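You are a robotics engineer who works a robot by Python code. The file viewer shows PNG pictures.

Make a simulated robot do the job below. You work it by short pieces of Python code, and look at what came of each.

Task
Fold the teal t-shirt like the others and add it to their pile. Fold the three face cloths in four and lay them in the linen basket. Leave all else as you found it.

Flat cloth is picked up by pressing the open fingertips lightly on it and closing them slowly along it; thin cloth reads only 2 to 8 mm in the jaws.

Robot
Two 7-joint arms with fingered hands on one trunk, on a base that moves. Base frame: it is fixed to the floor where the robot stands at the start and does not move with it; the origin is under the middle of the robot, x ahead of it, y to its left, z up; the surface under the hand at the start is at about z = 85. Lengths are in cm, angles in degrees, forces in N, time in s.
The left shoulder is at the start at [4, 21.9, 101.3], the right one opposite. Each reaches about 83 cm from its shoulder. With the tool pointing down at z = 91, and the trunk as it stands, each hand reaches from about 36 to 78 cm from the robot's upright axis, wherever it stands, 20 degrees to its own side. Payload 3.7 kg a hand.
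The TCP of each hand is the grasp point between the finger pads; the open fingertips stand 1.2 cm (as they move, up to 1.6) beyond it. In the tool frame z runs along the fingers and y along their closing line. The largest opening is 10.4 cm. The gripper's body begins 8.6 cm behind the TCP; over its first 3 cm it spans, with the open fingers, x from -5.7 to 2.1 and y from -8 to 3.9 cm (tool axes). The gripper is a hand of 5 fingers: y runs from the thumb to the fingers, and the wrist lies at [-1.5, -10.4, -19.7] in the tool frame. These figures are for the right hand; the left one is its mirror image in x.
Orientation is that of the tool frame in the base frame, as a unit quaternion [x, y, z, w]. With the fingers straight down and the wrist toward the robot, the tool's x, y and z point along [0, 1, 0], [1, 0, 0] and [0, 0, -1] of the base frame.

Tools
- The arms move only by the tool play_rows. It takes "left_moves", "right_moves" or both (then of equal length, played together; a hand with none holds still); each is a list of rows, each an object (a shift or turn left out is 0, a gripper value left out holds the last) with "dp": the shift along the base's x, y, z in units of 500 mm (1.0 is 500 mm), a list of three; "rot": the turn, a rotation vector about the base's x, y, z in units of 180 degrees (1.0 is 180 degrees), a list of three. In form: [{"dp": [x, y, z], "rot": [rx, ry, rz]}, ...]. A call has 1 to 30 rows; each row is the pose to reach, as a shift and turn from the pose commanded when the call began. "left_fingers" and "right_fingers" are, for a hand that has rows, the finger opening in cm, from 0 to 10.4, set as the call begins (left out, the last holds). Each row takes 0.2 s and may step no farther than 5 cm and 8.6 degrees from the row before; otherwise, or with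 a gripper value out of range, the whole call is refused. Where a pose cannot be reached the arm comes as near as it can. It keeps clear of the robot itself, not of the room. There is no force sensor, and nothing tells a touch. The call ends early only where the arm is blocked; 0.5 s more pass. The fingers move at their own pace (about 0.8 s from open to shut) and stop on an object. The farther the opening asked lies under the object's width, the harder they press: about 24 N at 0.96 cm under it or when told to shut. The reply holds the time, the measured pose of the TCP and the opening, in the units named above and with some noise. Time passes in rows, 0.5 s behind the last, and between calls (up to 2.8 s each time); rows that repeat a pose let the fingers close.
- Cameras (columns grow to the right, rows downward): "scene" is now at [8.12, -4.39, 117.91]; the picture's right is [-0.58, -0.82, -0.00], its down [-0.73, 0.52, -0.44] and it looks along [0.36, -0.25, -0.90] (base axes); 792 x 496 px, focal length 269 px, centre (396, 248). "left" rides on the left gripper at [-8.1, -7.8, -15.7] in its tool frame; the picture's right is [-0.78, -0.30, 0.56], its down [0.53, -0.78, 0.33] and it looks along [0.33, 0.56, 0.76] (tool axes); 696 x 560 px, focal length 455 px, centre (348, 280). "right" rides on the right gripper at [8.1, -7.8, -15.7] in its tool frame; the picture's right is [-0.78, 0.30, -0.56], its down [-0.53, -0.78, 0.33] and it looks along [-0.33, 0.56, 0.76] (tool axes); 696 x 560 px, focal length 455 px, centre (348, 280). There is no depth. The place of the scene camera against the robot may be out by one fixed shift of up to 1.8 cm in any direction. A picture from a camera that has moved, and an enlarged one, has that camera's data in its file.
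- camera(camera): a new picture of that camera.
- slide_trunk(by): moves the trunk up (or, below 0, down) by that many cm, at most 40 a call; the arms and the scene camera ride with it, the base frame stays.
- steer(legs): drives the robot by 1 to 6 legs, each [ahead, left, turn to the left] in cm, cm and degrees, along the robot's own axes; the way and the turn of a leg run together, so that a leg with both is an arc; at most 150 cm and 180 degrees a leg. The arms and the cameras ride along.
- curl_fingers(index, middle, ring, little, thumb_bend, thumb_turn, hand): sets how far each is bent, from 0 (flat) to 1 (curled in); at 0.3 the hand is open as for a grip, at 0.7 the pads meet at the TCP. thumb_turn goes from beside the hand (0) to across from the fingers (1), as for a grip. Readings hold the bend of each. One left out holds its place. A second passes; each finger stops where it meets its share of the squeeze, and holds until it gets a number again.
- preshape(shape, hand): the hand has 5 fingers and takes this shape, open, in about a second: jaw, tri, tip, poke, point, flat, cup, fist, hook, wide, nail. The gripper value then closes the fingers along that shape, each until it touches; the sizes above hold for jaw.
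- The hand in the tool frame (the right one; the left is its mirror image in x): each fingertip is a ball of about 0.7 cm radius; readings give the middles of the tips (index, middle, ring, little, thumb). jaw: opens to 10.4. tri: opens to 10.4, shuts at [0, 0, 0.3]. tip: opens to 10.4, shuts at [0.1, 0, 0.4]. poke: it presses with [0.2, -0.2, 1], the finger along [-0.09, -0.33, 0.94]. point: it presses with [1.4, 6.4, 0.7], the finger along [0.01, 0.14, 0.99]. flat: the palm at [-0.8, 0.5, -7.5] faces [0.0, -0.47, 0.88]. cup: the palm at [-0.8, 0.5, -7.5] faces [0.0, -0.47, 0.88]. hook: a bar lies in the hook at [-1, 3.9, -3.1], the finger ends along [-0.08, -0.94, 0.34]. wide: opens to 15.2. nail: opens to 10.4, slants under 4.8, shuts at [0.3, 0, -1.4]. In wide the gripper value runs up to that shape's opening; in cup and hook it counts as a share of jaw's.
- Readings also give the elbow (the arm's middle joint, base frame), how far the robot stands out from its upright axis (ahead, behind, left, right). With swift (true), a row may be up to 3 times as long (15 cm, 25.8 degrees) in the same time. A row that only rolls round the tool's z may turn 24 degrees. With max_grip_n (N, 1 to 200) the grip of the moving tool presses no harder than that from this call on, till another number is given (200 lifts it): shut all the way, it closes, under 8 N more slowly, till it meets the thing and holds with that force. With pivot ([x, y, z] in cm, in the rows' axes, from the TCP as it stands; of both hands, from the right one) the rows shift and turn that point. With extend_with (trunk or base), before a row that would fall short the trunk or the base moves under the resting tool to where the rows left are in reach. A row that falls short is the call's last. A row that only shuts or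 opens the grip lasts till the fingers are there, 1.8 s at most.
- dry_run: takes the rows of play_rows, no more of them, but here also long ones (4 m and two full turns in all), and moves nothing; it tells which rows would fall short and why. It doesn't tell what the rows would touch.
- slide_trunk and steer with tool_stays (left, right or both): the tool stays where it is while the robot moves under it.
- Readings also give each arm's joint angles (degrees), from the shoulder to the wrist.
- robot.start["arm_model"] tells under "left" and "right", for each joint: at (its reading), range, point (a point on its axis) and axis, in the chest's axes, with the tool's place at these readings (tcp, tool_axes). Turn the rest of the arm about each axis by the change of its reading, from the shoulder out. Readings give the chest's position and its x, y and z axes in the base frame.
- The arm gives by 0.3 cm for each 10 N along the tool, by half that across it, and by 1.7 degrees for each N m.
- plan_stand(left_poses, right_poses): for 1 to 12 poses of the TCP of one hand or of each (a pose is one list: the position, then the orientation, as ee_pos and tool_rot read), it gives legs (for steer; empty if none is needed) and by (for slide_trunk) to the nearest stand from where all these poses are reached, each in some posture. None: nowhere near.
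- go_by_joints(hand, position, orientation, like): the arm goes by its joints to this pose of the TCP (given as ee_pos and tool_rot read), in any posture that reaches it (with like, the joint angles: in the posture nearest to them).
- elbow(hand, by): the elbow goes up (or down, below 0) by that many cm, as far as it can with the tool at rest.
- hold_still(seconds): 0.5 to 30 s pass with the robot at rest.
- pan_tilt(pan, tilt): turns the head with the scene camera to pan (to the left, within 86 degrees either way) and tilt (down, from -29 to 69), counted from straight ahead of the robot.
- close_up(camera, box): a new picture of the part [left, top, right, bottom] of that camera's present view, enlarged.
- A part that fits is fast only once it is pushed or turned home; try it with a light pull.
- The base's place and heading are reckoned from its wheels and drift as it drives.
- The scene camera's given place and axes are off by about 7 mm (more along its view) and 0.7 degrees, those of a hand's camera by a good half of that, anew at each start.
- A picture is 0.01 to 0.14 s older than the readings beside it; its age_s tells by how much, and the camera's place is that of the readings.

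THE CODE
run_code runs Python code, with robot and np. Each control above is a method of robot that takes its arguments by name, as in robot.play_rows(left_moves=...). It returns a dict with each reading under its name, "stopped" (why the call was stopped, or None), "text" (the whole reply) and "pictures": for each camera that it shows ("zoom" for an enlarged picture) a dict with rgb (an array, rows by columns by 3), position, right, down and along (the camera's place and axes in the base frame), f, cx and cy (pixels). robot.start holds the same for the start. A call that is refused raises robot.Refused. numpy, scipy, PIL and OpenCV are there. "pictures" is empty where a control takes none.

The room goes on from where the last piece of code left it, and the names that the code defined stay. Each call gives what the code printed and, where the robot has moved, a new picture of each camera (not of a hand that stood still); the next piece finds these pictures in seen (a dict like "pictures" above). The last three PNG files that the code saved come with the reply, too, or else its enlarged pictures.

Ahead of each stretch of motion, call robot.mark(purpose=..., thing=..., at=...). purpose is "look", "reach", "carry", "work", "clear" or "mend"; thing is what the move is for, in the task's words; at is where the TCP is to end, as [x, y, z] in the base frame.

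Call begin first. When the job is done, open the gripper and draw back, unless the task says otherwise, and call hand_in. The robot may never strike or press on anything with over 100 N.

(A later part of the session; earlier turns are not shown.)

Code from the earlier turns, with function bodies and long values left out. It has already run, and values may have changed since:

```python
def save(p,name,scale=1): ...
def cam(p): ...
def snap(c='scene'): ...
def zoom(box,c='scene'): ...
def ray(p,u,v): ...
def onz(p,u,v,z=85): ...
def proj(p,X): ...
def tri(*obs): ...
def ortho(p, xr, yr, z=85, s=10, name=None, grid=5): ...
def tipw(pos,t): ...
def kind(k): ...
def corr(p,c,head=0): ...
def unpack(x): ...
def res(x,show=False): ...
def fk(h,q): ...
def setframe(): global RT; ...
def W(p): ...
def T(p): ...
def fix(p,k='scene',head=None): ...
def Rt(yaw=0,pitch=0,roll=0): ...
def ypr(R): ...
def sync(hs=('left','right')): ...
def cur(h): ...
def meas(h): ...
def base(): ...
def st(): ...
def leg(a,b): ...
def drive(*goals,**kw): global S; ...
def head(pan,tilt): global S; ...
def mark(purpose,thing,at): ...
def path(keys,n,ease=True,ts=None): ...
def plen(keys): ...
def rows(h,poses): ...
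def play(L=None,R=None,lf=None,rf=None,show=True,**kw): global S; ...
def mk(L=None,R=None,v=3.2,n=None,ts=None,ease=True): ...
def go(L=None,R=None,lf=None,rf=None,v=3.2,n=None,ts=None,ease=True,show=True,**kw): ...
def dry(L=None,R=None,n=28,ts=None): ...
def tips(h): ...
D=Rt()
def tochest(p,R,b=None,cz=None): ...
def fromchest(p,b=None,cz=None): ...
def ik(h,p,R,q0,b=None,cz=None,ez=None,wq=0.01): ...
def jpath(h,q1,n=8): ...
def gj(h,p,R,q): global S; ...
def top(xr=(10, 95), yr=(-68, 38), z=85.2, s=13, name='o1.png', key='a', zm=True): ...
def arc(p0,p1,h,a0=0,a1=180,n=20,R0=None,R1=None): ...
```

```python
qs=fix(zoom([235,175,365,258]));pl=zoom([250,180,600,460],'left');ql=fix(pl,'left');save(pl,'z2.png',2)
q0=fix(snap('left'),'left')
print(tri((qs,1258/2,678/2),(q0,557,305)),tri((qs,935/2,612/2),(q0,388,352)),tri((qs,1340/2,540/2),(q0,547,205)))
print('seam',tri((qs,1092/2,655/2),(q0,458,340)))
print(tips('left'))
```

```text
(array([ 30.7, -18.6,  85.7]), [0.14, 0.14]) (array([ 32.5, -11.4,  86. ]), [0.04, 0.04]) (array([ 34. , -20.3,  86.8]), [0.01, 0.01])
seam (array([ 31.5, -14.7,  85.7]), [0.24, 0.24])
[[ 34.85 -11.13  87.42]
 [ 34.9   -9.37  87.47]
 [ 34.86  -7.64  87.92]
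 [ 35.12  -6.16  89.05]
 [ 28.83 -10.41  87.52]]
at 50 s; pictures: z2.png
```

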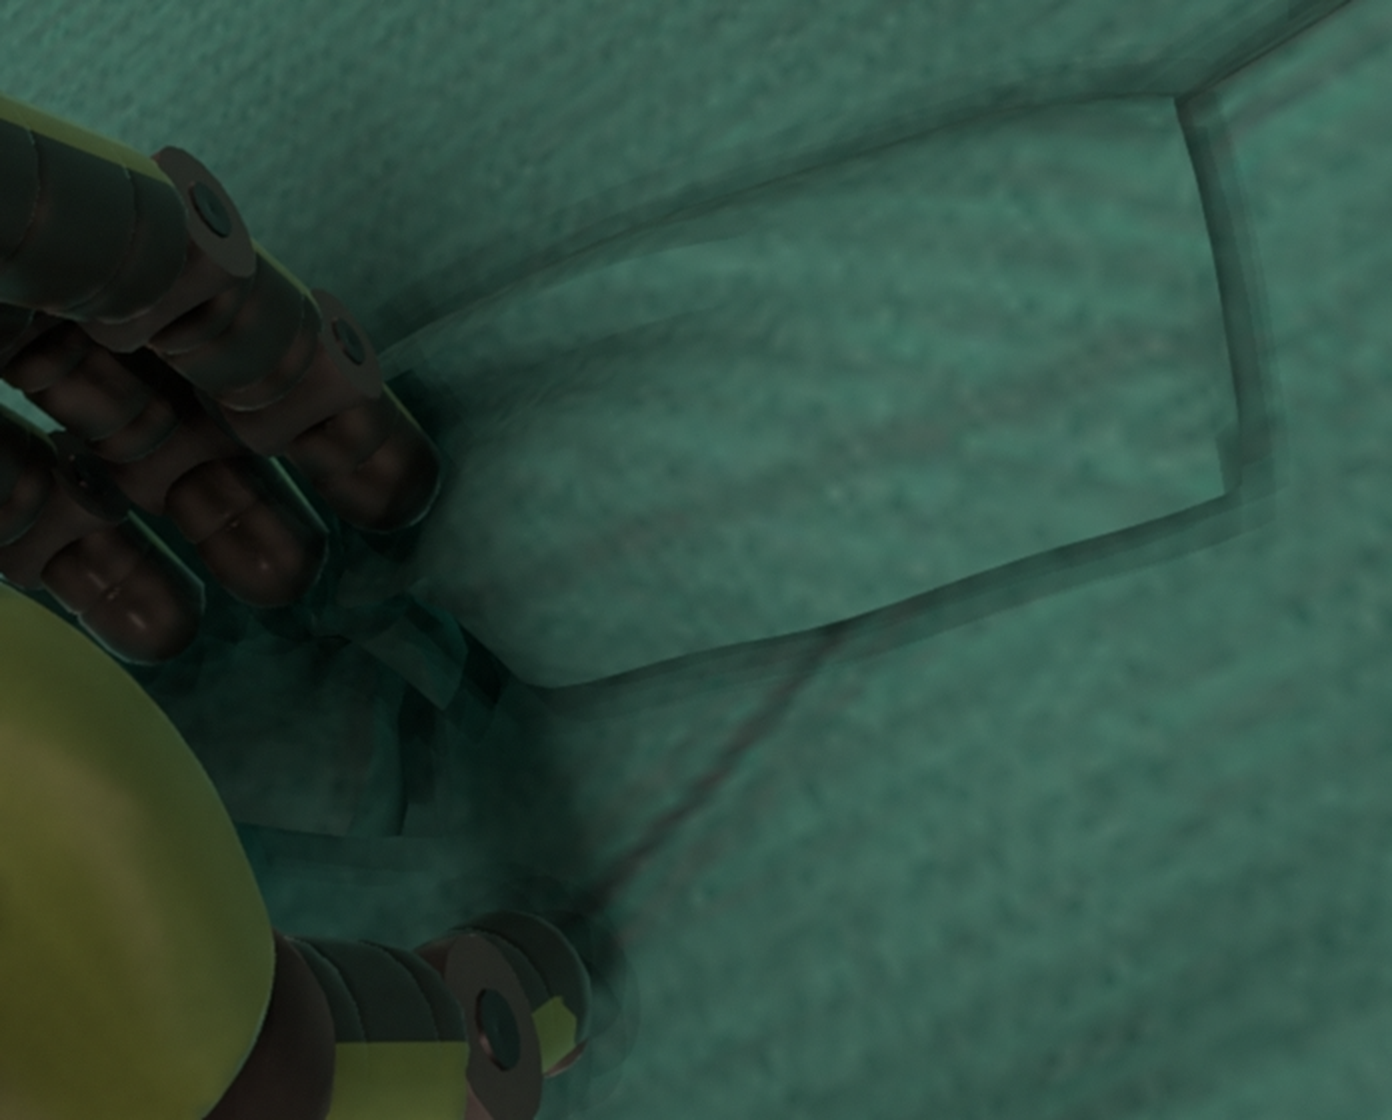

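```python
go(L=[(32.6,-9.4,86.5)],n=2)
go(L=[(34.0,-9.4,86.5)],n=3,lf=0,max_grip_n=15)
go(L=[(36,-9.4,89.5),(39.5,-9.3,90.5)],v=1.5)
save(zoom([235,165,365,248]),'z1.png',2)
```

```text
t 51.1 stopped None base [-28.2 -32.3  -0.1] chest z 122.15
  left [32.41 -9.34 86.73] cmd [32.6 -9.4 86.5] [-0.1  0.4 -0.1] gap 4.52 elbow [ -3.   7. 105.] q [48.1, 36.4, -52.0, 82.9, 34.2, -63.7, 38.2]
  right [ 40.   -56.6   90.21] cmd [ 40.  -56.5  90. ] [ 0.1 -0.2  0.1] gap 3.92 elbow [  1. -66. 107.] q [56.9, 25.0, -43.6, 59.7, 36.0, -63.1, 21.4]
t 52.3 stopped None base [-28.2 -32.3  -0.1] chest z 122.15
  left [33.86 -9.47 86.85] cmd [34.  -9.4 86.5] [-0.1  0.4 -0.1] gap 1.53 elbow [ -3.   6. 106.] q [49.8, 34.4, -52.0, 78.7, 34.8, -62.7, 36.2]
  right [ 40.05 -56.59  90.17] cmd [ 40.  -56.5  90. ] [ 0.2 -0.2  0.1] gap 3.92 elbow [  1. -66. 107.] q [56.9, 24.9, -43.6, 59.6, 36.0, -63.0, 21.4]
t 54.0 stopped None base [-28.2 -32.3  -0.1] chest z 122.13
  left [39.41 -9.37 90.65] cmd [39.5 -9.3 90.5] [-0.2  0.3 -0. ] gap 0.02 elbow [  1.   3. 108.] q [59.7, 28.0, -52.6, 63.7, 39.8, -62.1, 28.3]
  right [ 40.03 -56.59  90.18] cmd [ 40.  -56.5  90. ] [ 0.2 -0.2  0.1] gap 3.92 elbow [  1. -66. 108.] q [56.9, 25.1, -43.6, 60.0, 36.0, -63.2, 21.5]
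at 55 s; pictures: scene, left, z1.png
```

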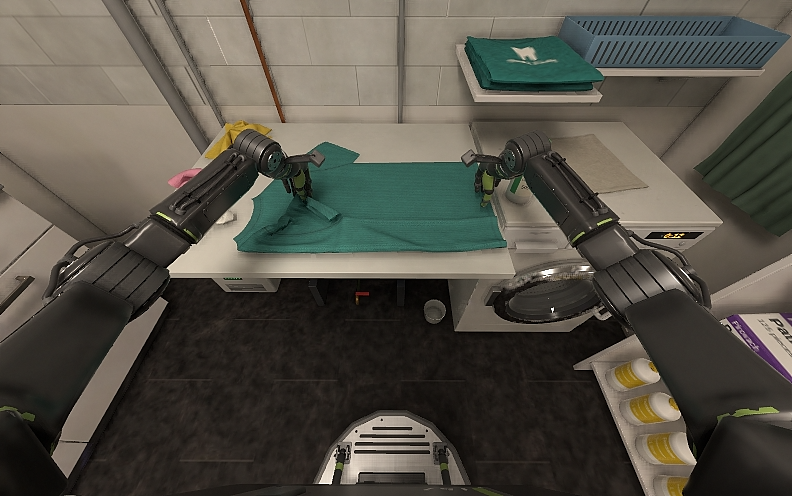

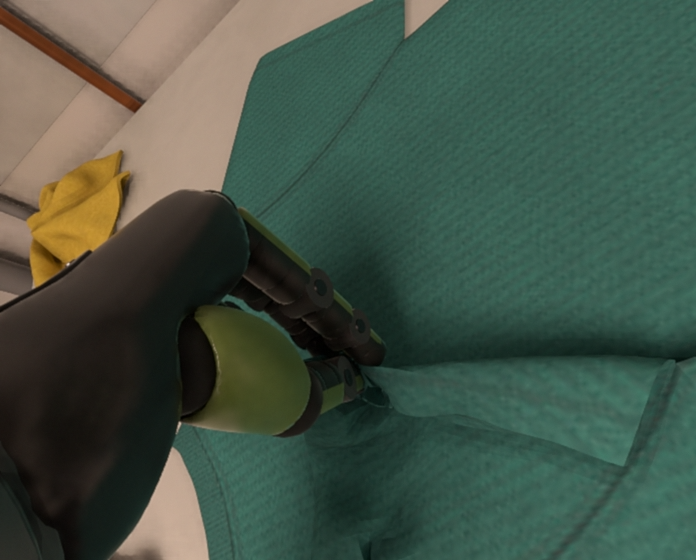

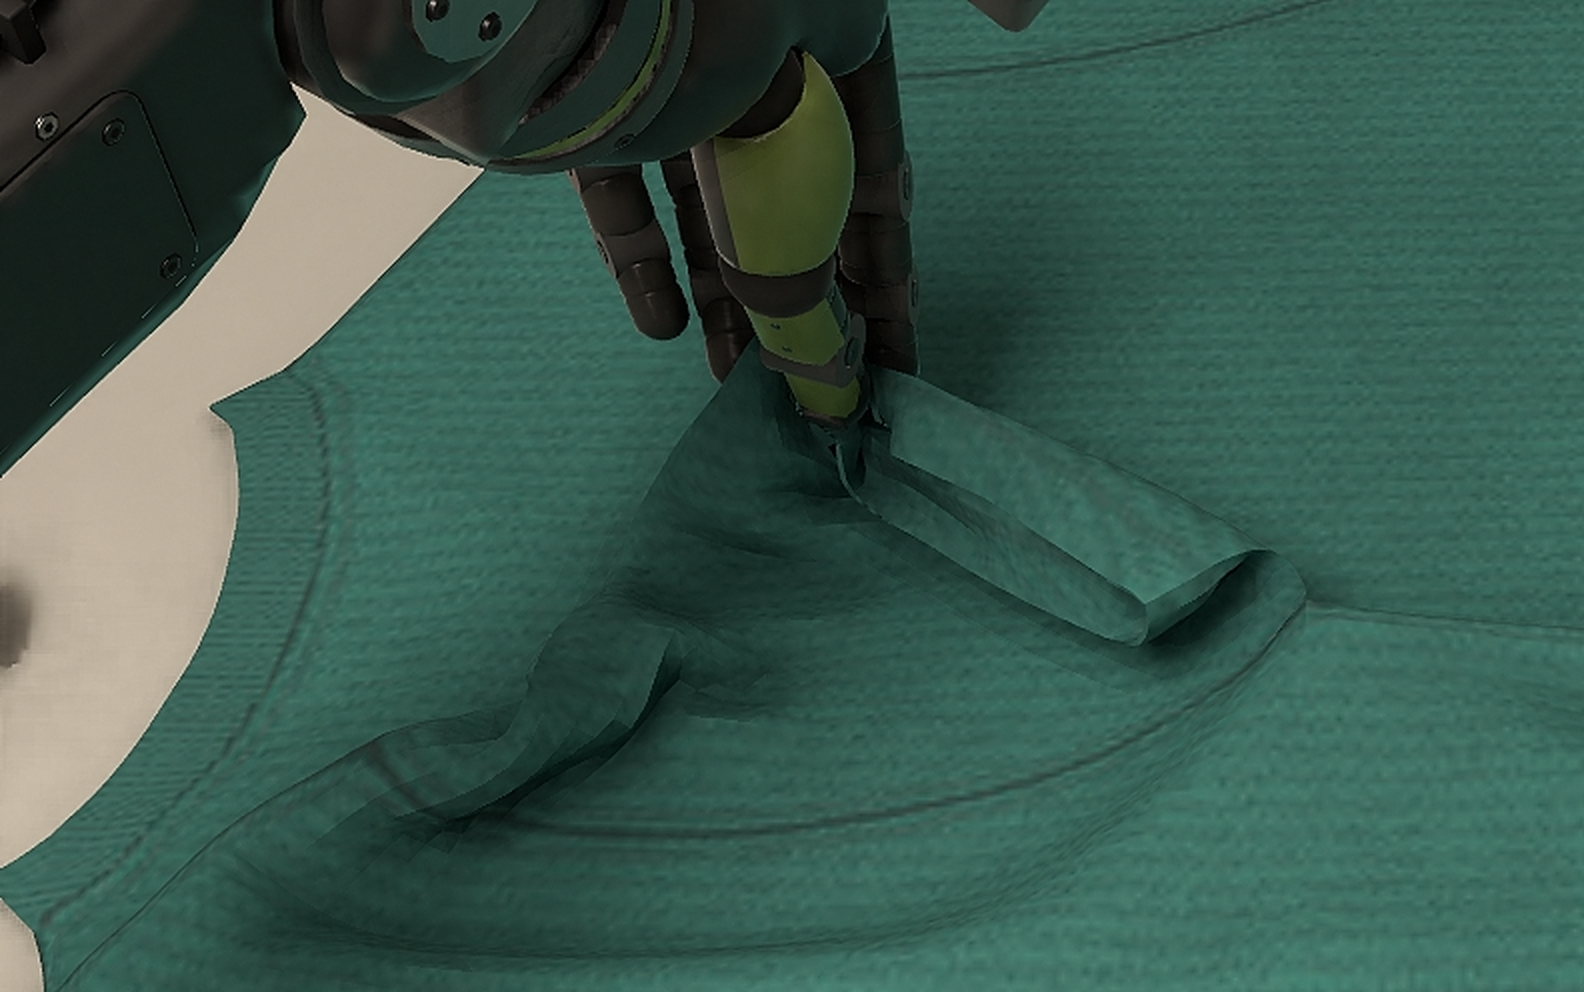

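```python
go(L=[(42,-9.0,89.3),(43.3,-8.9,87.6)],v=1.3)
top(xr=(10,80))
save(zoom([235,165,365,258]),'z1.png',2)
```

```text
t 57.4 stopped None base [-28.2 -32.3  -0.1] chest z 122.13
  left [43.13 -8.95 87.84] cmd [43.3 -8.9 87.6] [-0.2  0.3 -0. ] gap 0.02 elbow [  4.  -1. 110.] q [63.2, 19.7, -52.4, 43.0, 41.6, -52.8, 19.0]
  right [ 39.88 -56.74  89.99] cmd [ 40.  -56.5  90. ] [ 0.1 -0.2  0.1] gap 3.92 elbow [  1. -66. 108.] q [56.9, 25.1, -43.6, 60.0, 36.1, -63.2, 21.5]
at 58 s; pictures: scene, left, o1.png, z1.png
```

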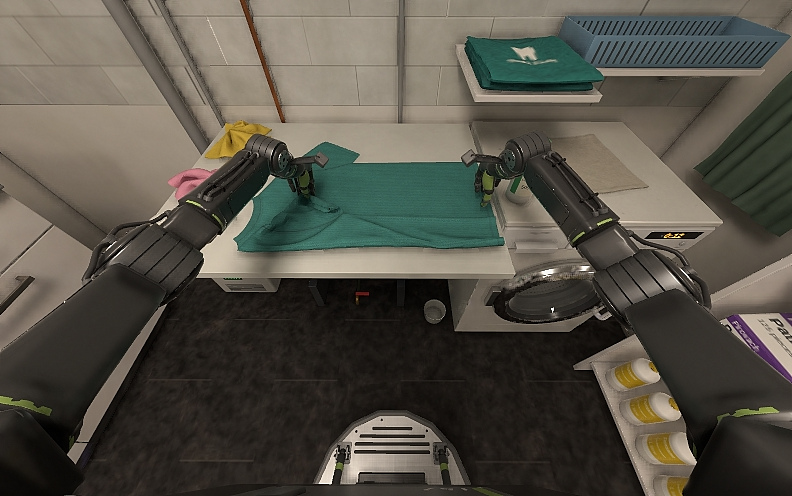

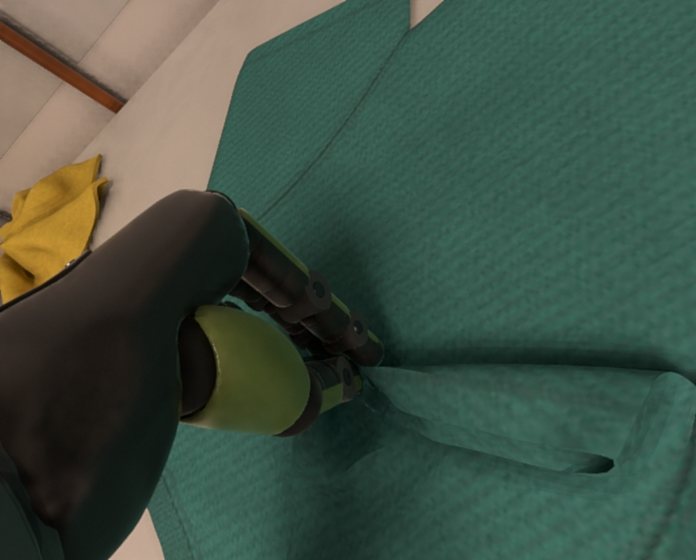

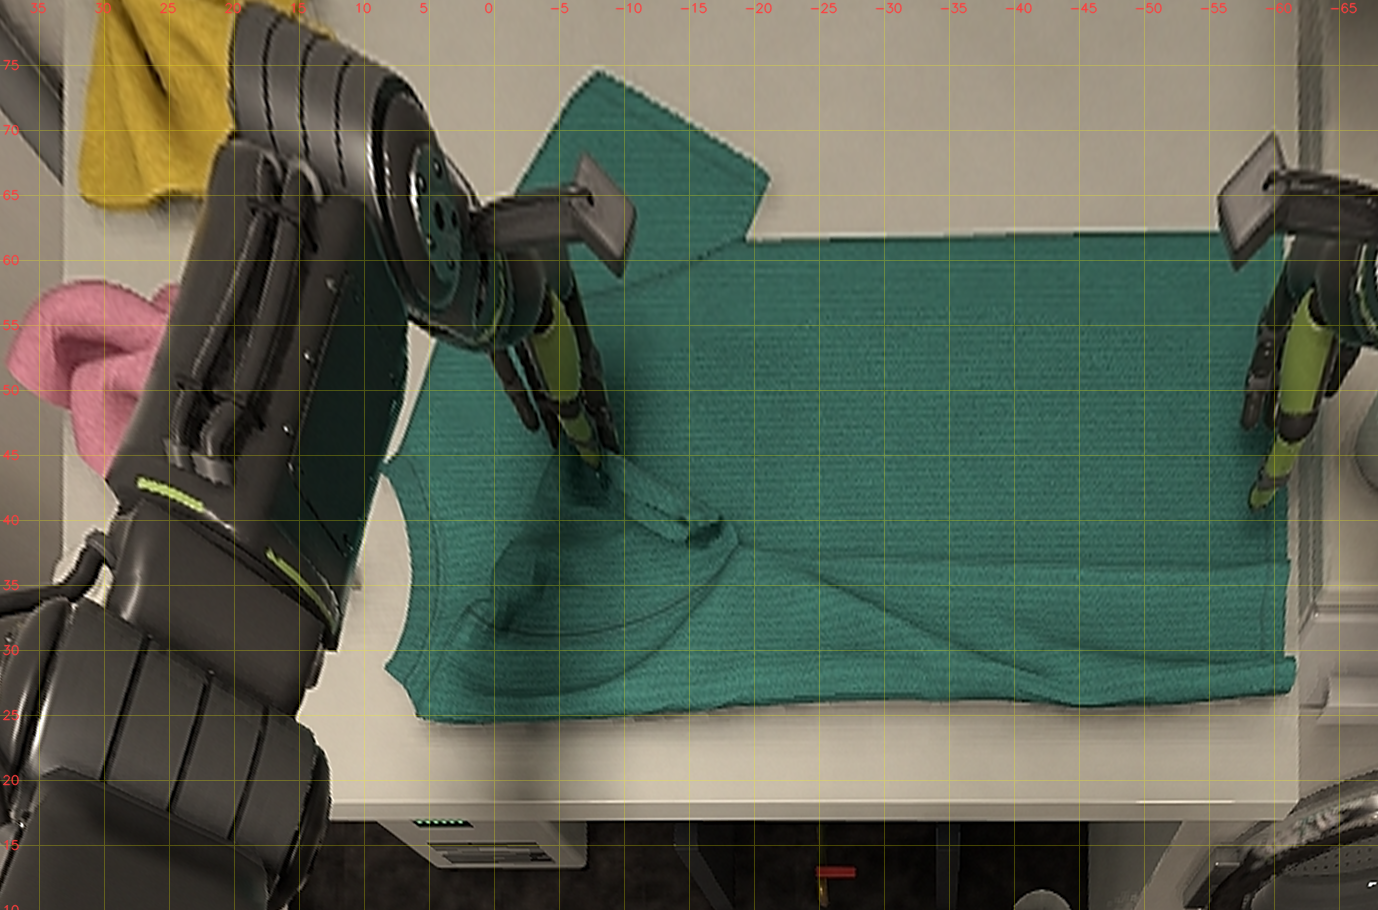

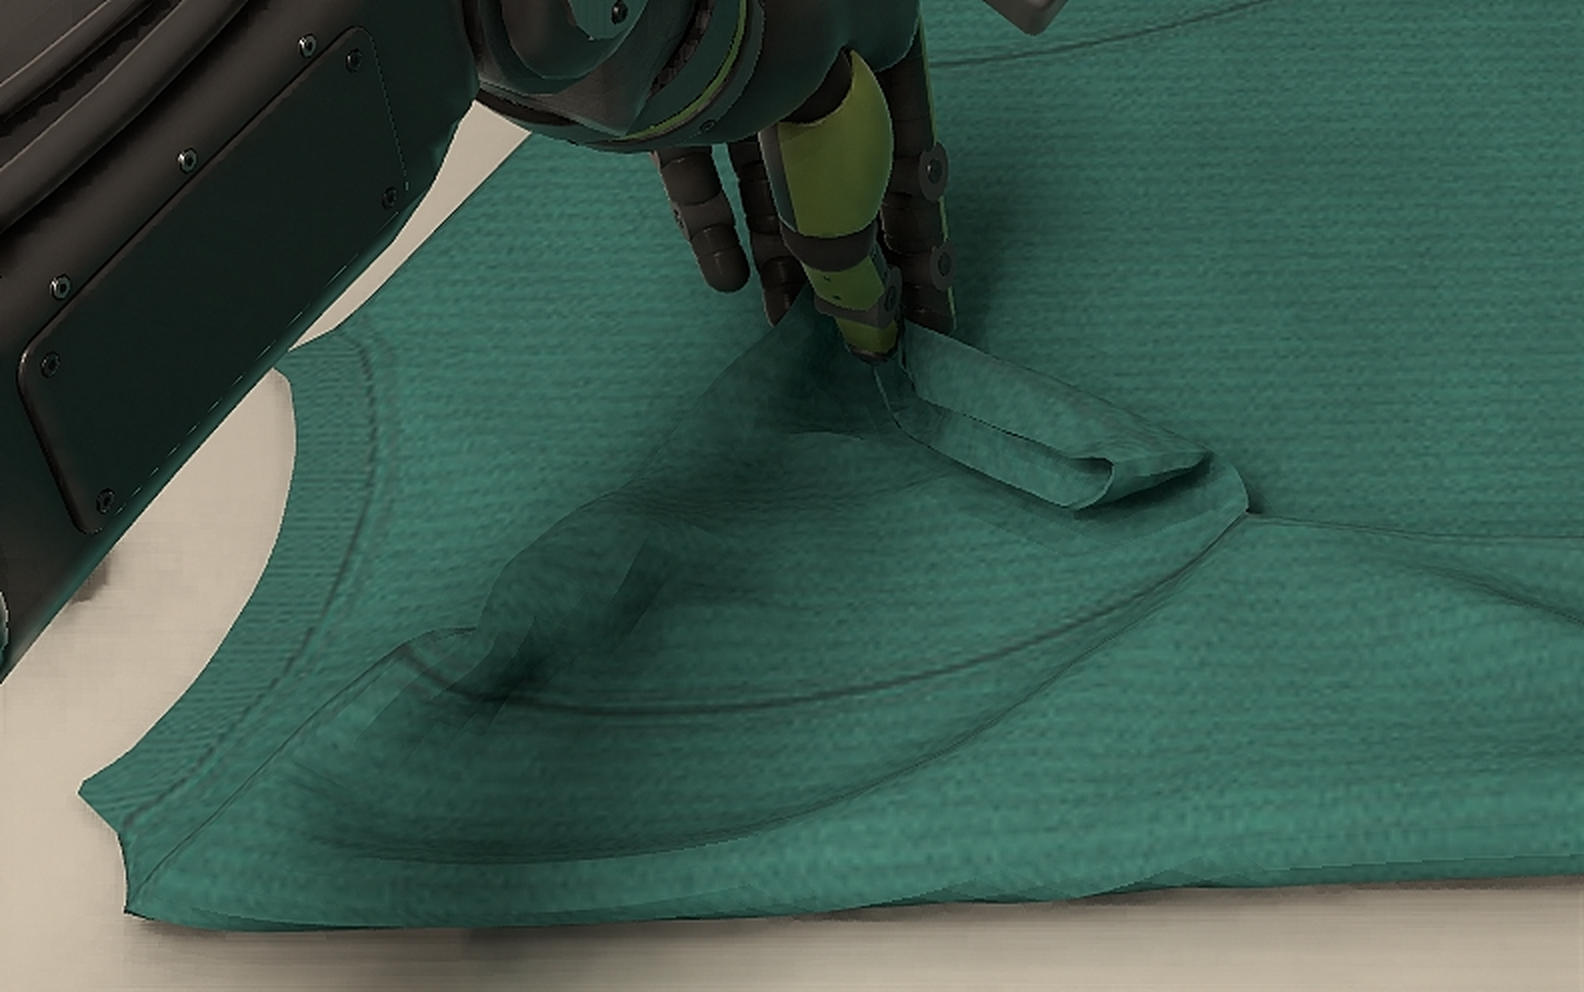

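```python
go(L=[(40.3,-10.2,87.1)],n=5)
top(xr=(10,80))
```

```text
t 59.1 stopped None base [-28.2 -32.3  -0.1] chest z 122.13
  left [ 40.1  -10.29  87.33] cmd [ 40.3 -10.2  87.1] [ 0.   0.3 -0. ] gap 0.02 elbow [  2.   1. 108.] q [58.2, 24.5, -52.8, 57.7, 37.7, -57.6, 27.5]
  right [ 39.88 -56.73  89.99] cmd [ 40.  -56.5  90. ] [ 0.2 -0.2  0.1] gap 3.92 elbow [  1. -66. 108.] q [56.9, 25.1, -43.6, 59.9, 36.1, -63.2, 21.5]
at 59 s; pictures: scene, left, o1.png
```

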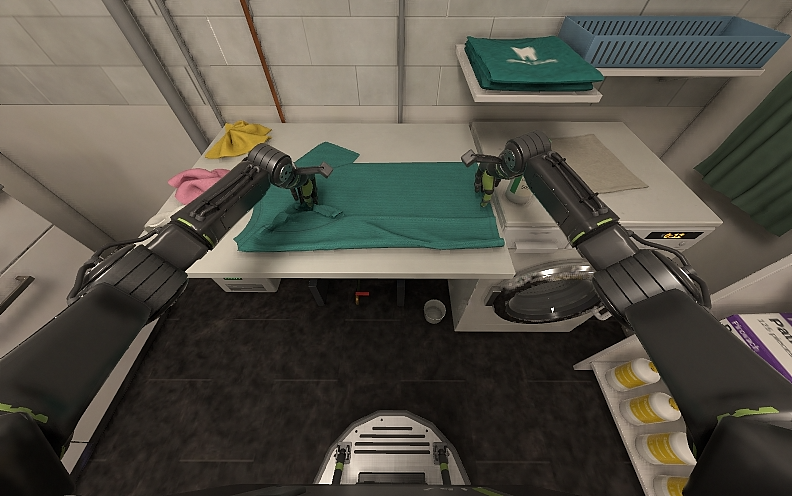

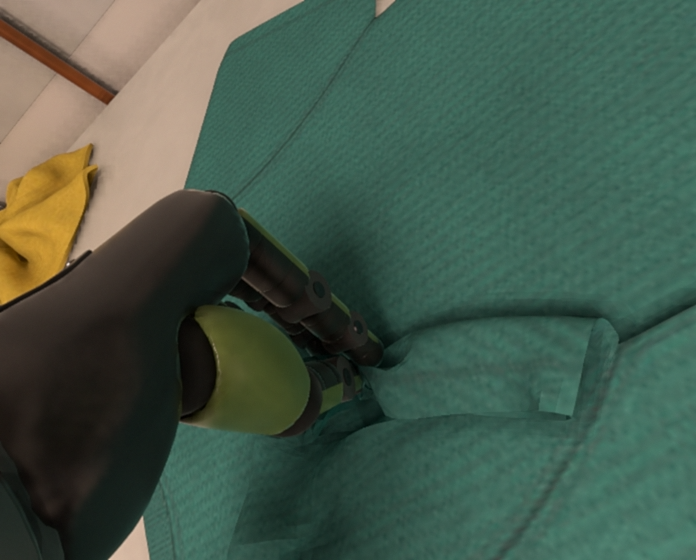

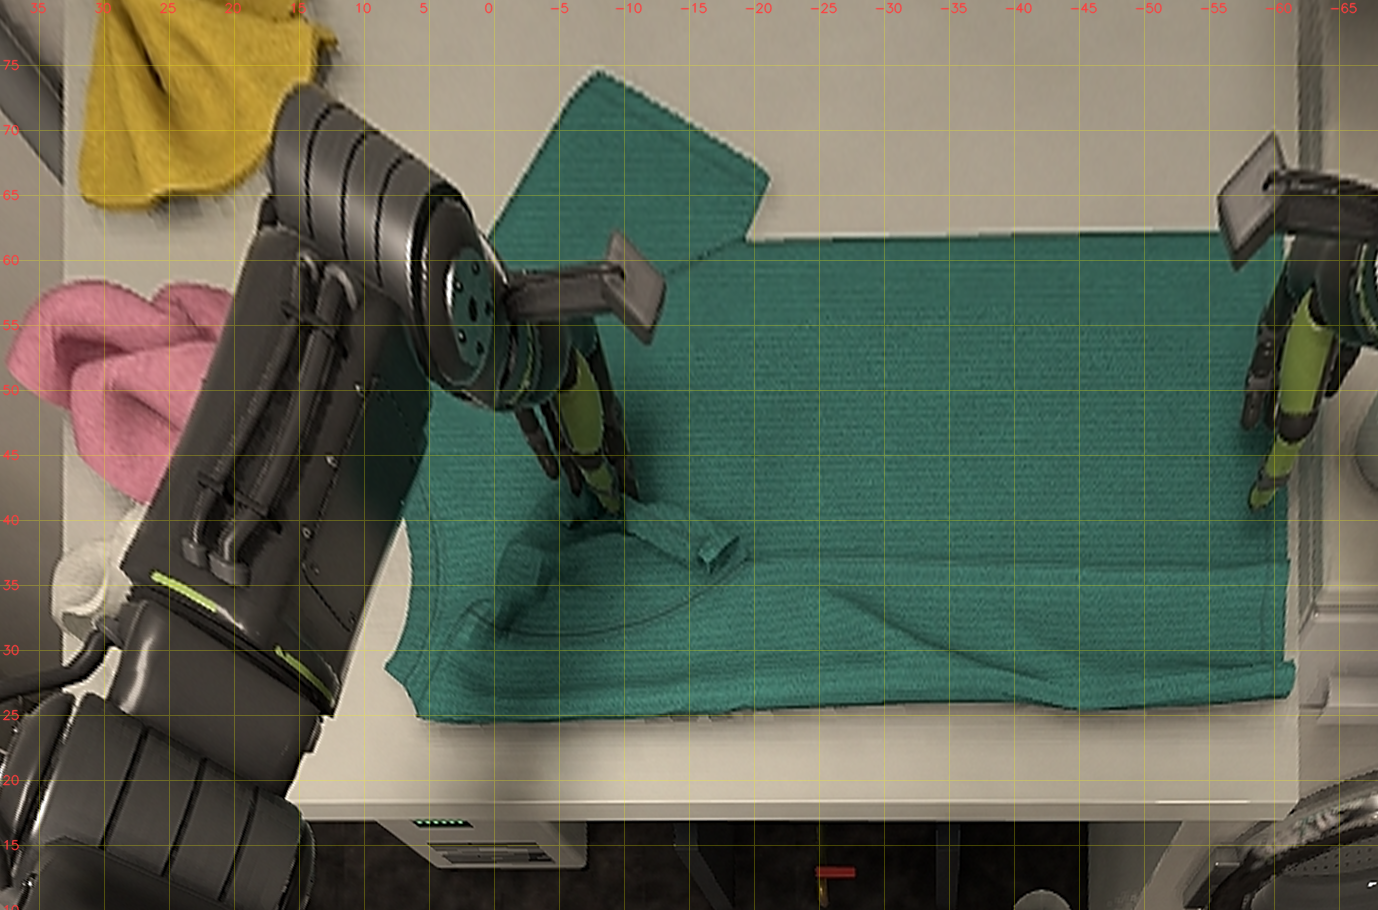

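```python
mark('clear','teal t-shirt',[45,-13,89])
go(L=[(41.6,-9.8,87.2)],n=2)
go(L=[(42.6,-10.2,87.2)],n=3,lf=3.5)
save(zoom([235,165,365,258]),'z1.png',2)
```

```text
t 59.9 stopped None base [-28.2 -32.3  -0.1] chest z 122.13
  left [41.48 -9.92 87.48] cmd [41.6 -9.8 87.2] [-0.1  0.3 -0. ] gap 0.02 elbow [  3.   0. 108.] q [60.2, 22.4, -52.4, 51.7, 39.2, -55.8, 24.1]
  right [ 39.91 -56.72  89.98] cmd [ 40.  -56.5  90. ] [ 0.2 -0.2  0.1] gap 3.92 elbow [  1. -66. 108.] q [56.9, 25.0, -43.6, 60.0, 36.0, -63.2, 21.5]
t 61.1 stopped None base [-28.2 -32.3  -0.1] chest z 122.13
  left [ 42.42 -10.21  87.44] cmd [ 42.6 -10.2  87.2] [-0.1  0.4  0. ] gap 3.41 elbow [  3.  -1. 109.] q [61.8, 19.8, -52.3, 46.5, 39.5, -54.1, 22.1]
  right [ 39.88 -56.71  90.  ] cmd [ 40.  -56.5  90. ] [ 0.2 -0.2  0.1] gap 3.92 elbow [  1. -66. 108.] q [56.9, 25.1, -43.6, 60.0, 36.0, -63.2, 21.5]
at 61 s; pictures: scene, left, z1.png
```

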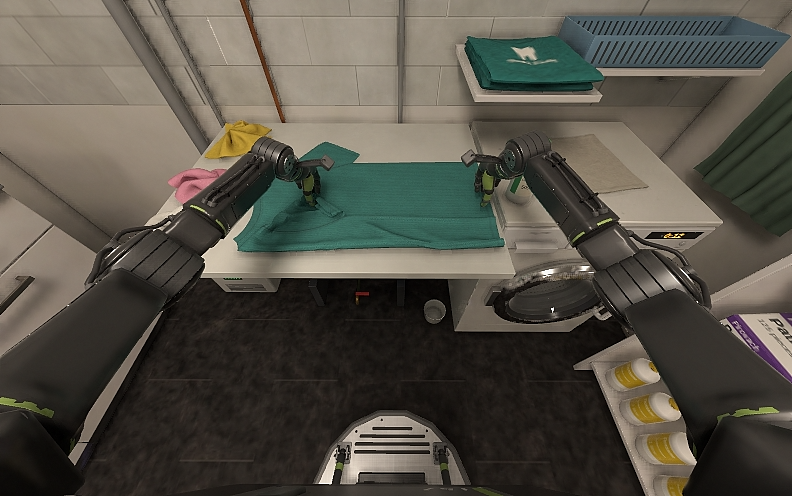

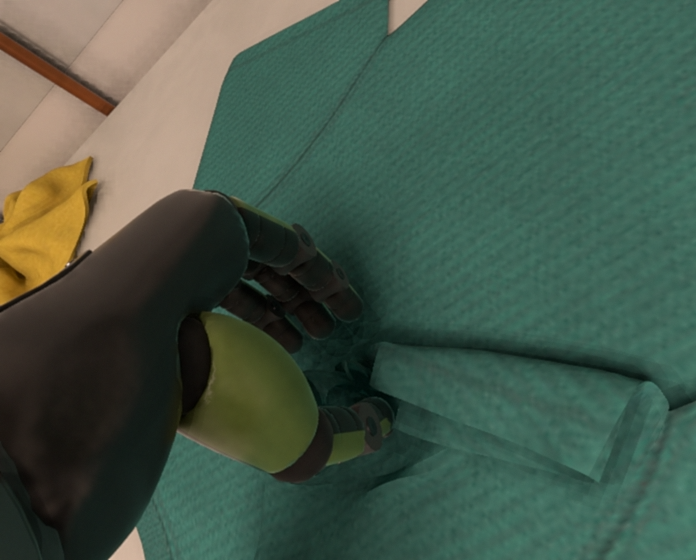

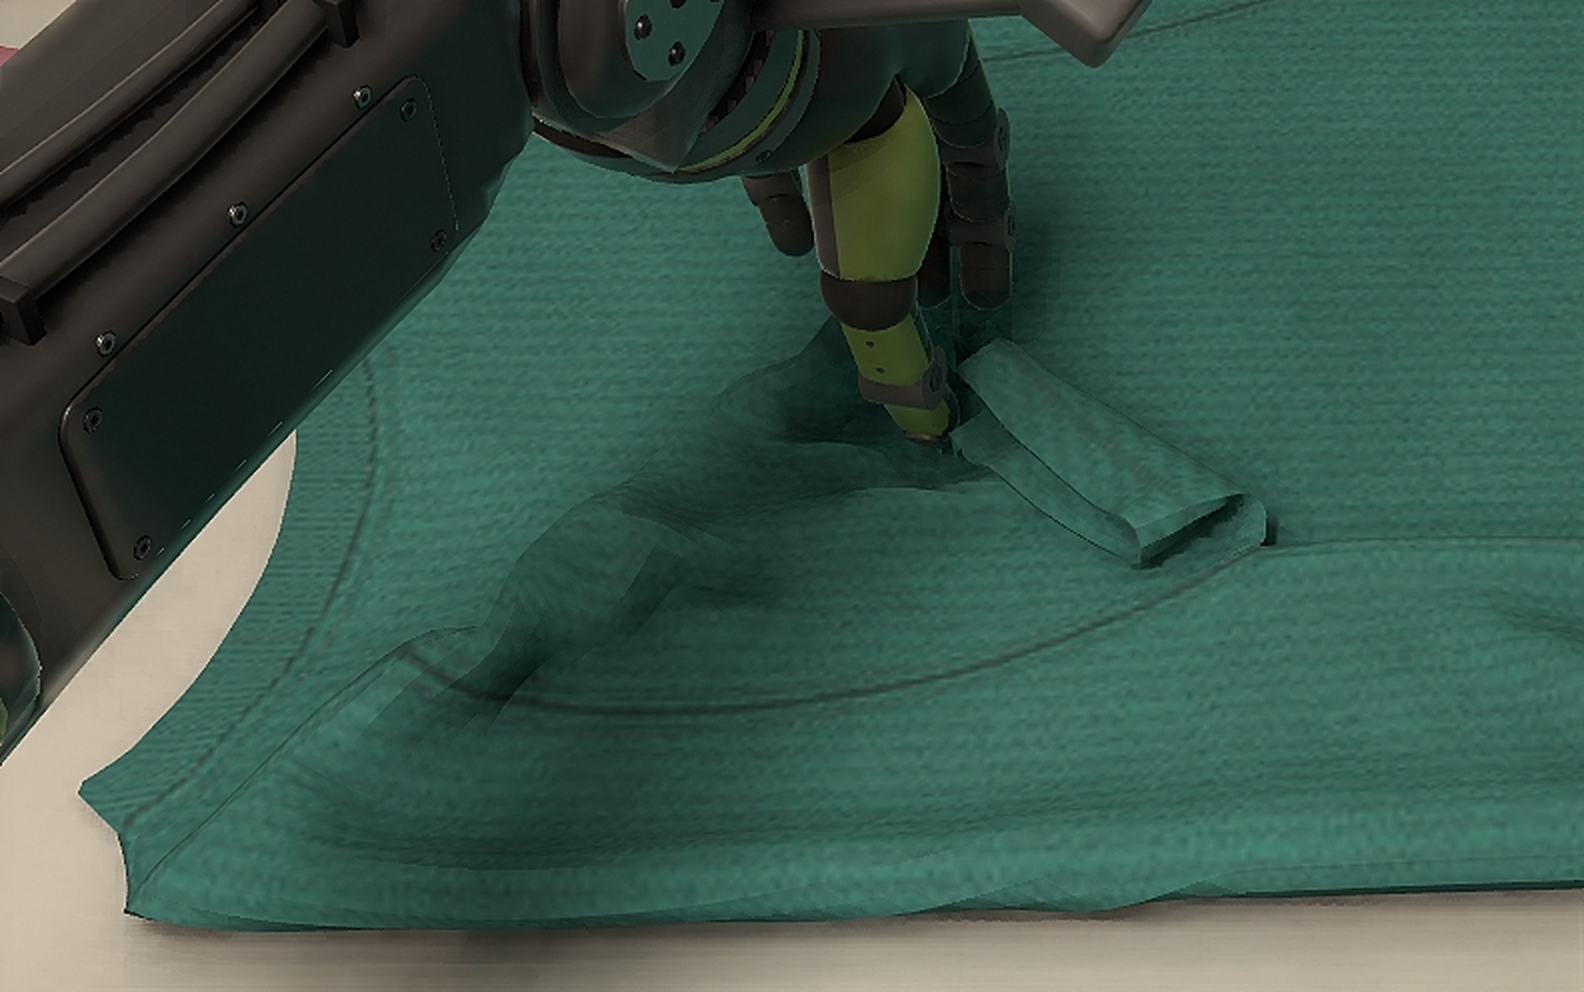

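```python
save(zoom([370,190,520,270]),'z1.png',2)
save(zoom([440,205,520,260]),'z2.png',2)
```

```text
at 61 s; pictures: z1.png, z2.png
```

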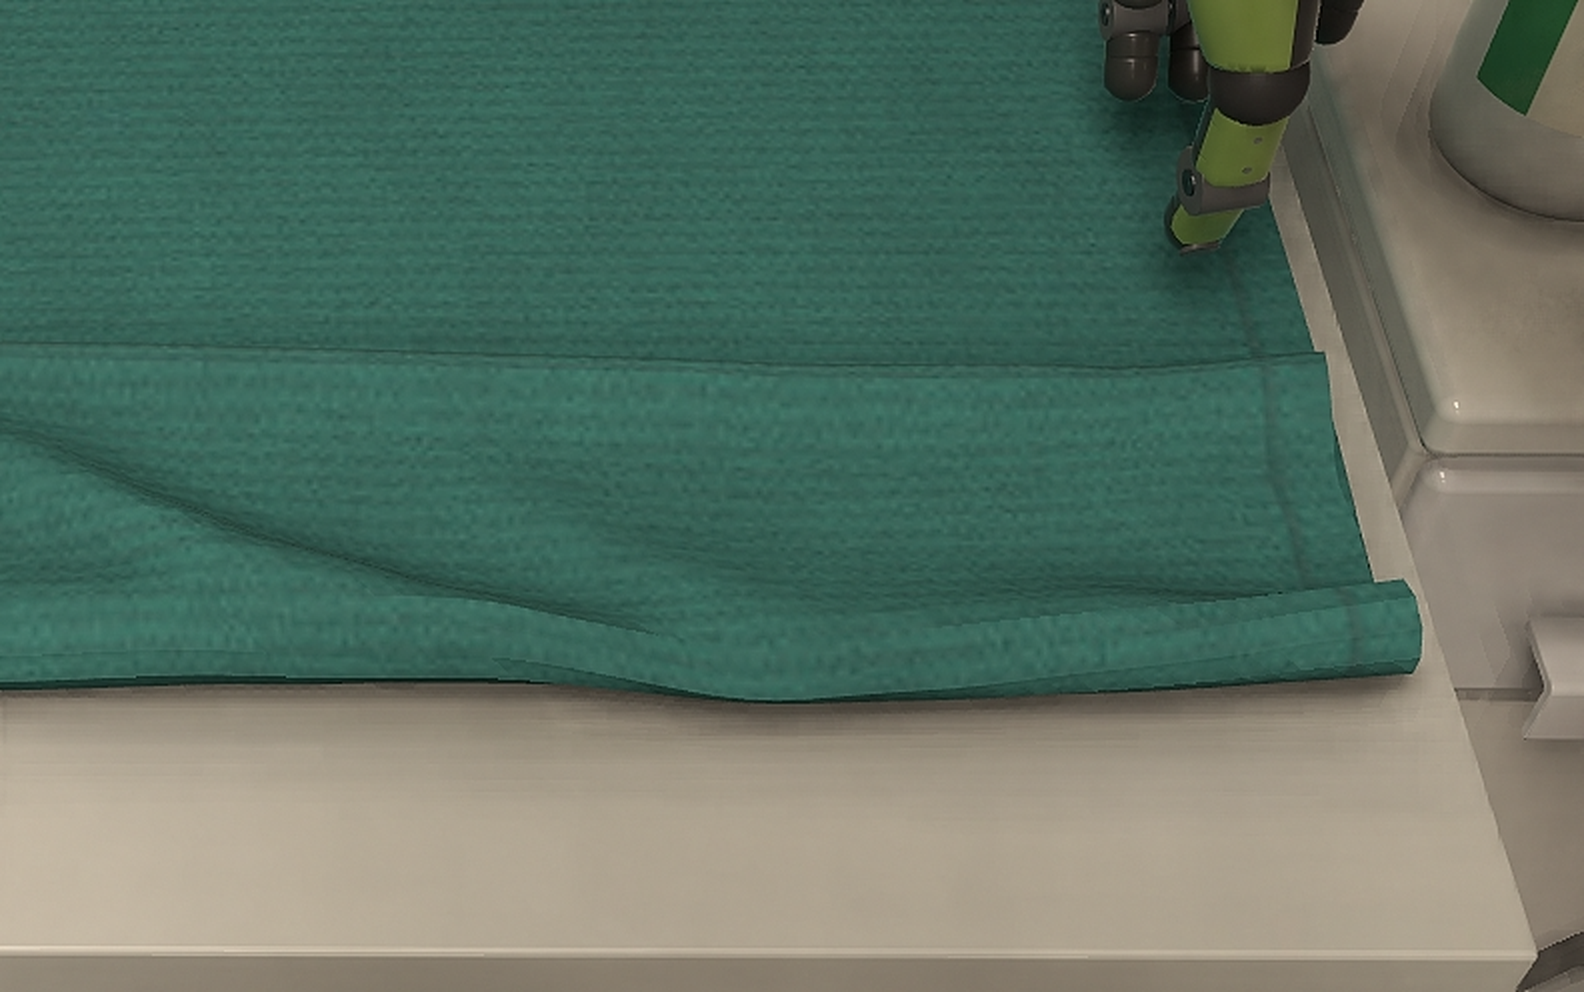

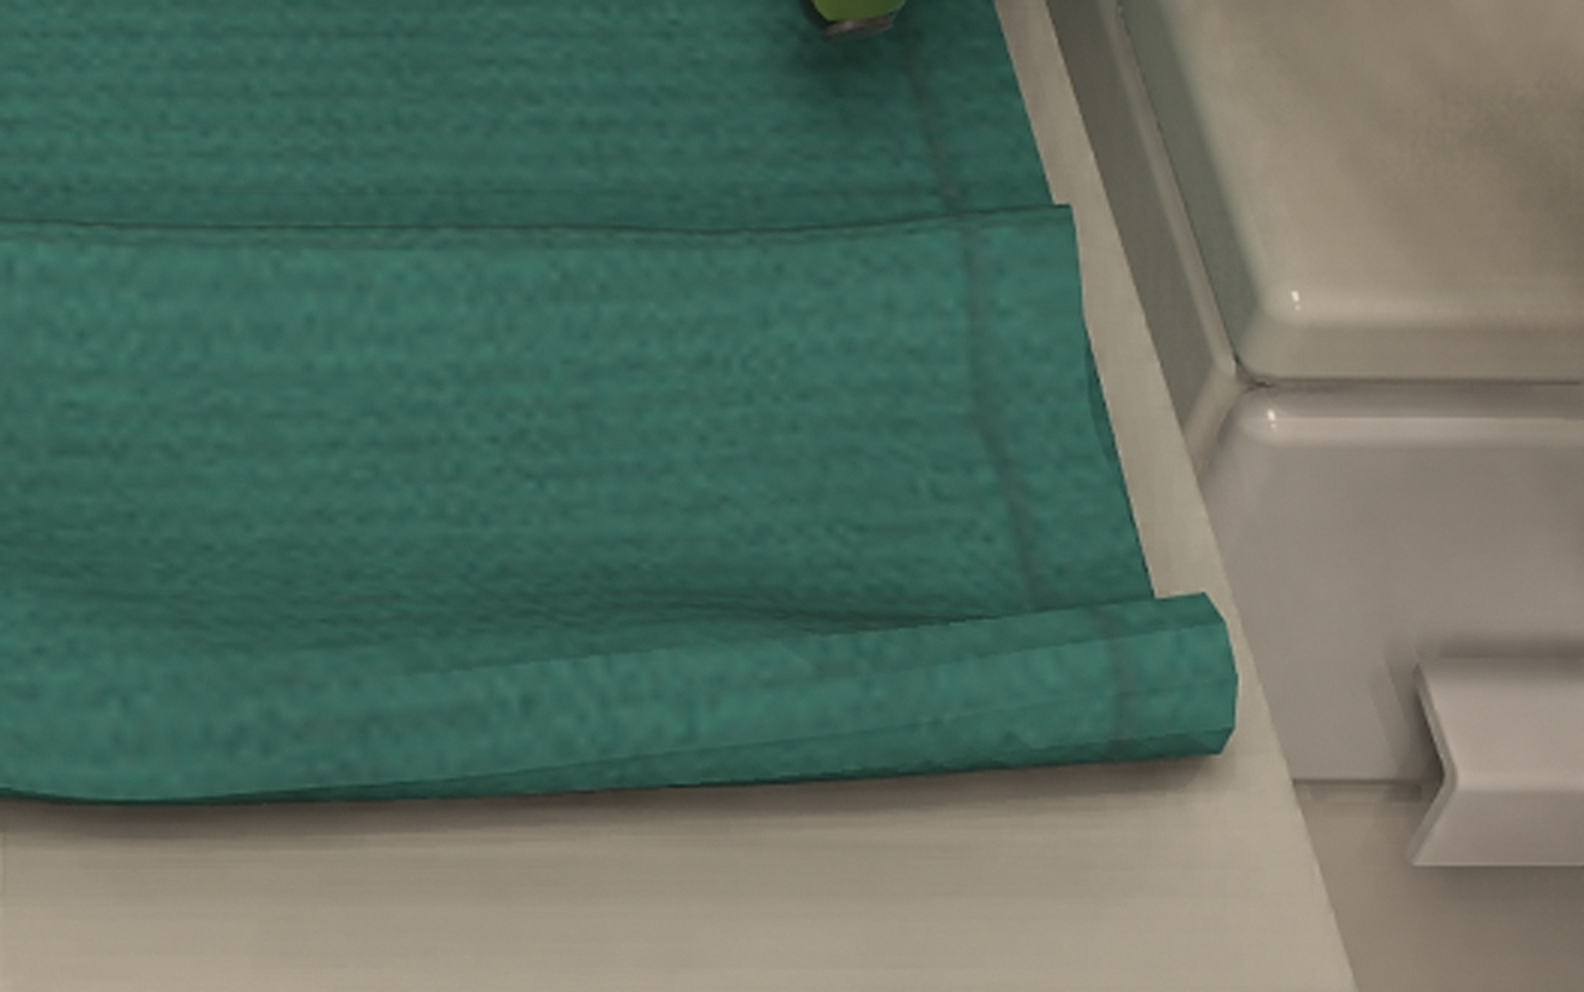

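```python
mark('work','teal t-shirt, smooth the near flap',[45,-16,87.4])
go(L=[(40.6,-12.2,87.3),((39.6,-13.4,87.05),Rt(0,5)),((44.3,-16.2,87.4),Rt(0,8)),((45,-17,90.5),Rt(0,8))],v=1.5)
top(xr=(10,80))
```

```text
t 63.6 stopped None base [-28.2 -32.3  -0.1] chest z 122.16
  left [ 44.74 -17.04  90.74] cmd [ 45.  -17.   90.5] [-0.1  8.   0.3] gap 3.48 elbow [  4.  -4. 109.] q [63.4, 14.0, -54.6, 48.5, 29.2, -52.0, 33.2]
  right [ 39.88 -56.76  89.99] cmd [ 40.  -56.5  90. ] [ 0.2 -0.2  0.1] gap 3.92 elbow [  1. -66. 107.] q [56.8, 25.1, -43.6, 59.9, 36.0, -63.1, 21.5]
at 64 s; pictures: scene, left, o1.png
```

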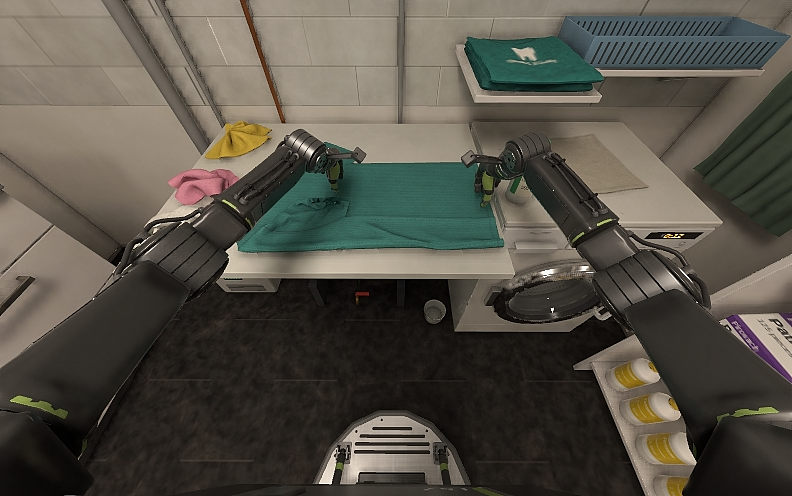

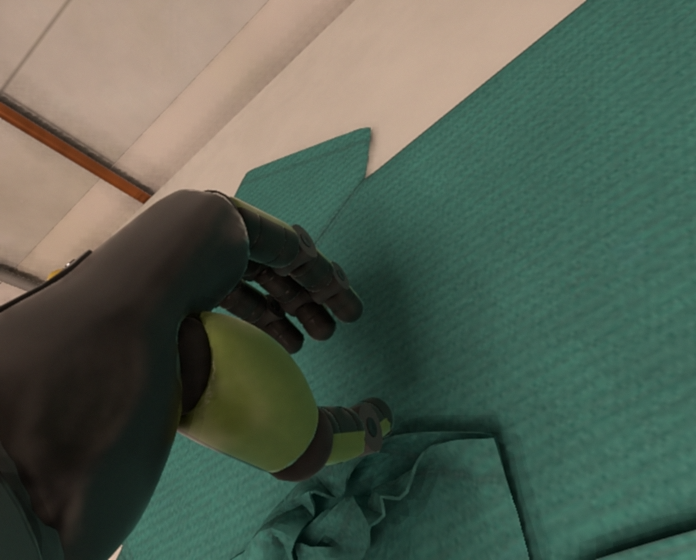

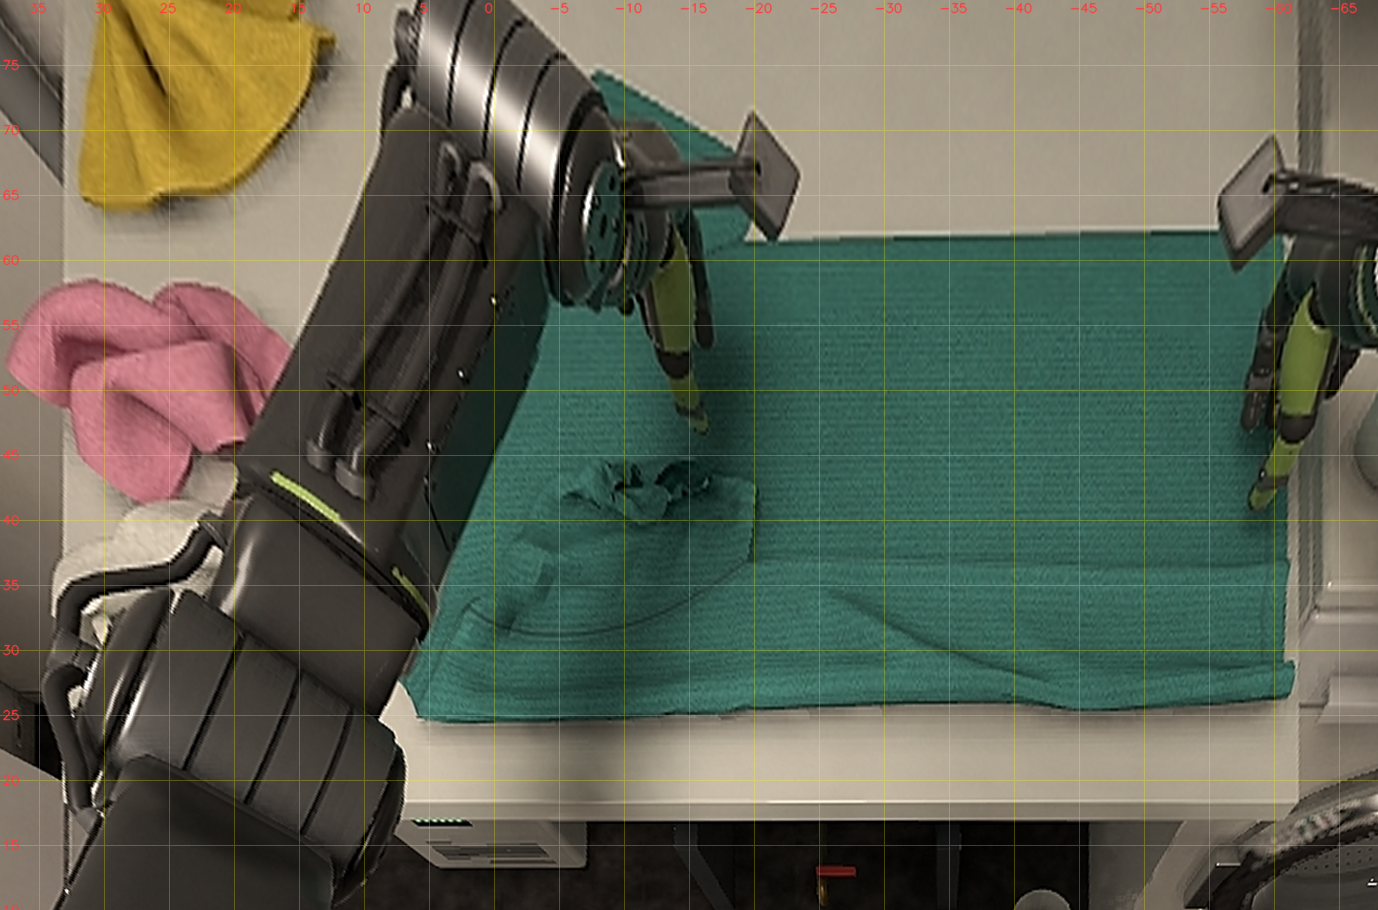

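```python
save(zoom([285,180,365,232]),'z1.png',1.5)
mark('work','teal t-shirt, smooth the near fold',[23,-54,86.9])
go(L=[((30,-26,90.5),D),(27,-28,86.65)],R=[((30,-55,90.5),D),(27,-54.5,86.8)],lf=6.5,rf=6.5,show=False)
go(L=[(22.8,-28,86.65)],R=[(22.5,-54.5,86.8)],n=5)
top(xr=(10,80))
```

```text
t 67.9 stopped None base [-28.2 -32.3  -0.1] chest z 122.09
  left [ 22.76 -28.04  86.85] cmd [ 22.8  -28.    86.65] [-0.2  0.2  0.1] gap 6.51 elbow [ -2.  -1. 102.] q [45.5, 20.3, -62.5, 99.4, 16.7, -85.2, 61.6]
  right [ 22.49 -54.56  86.85] cmd [ 22.5 -54.5  86.8] [-0.1 -0.1  0.2] gap 6.66 elbow [-10. -75. 102.] q [32.2, 43.0, -43.0, 107.8, 27.2, -73.9, 45.4]
at 68 s; pictures: scene, right, left, z1.png, o1.png
```

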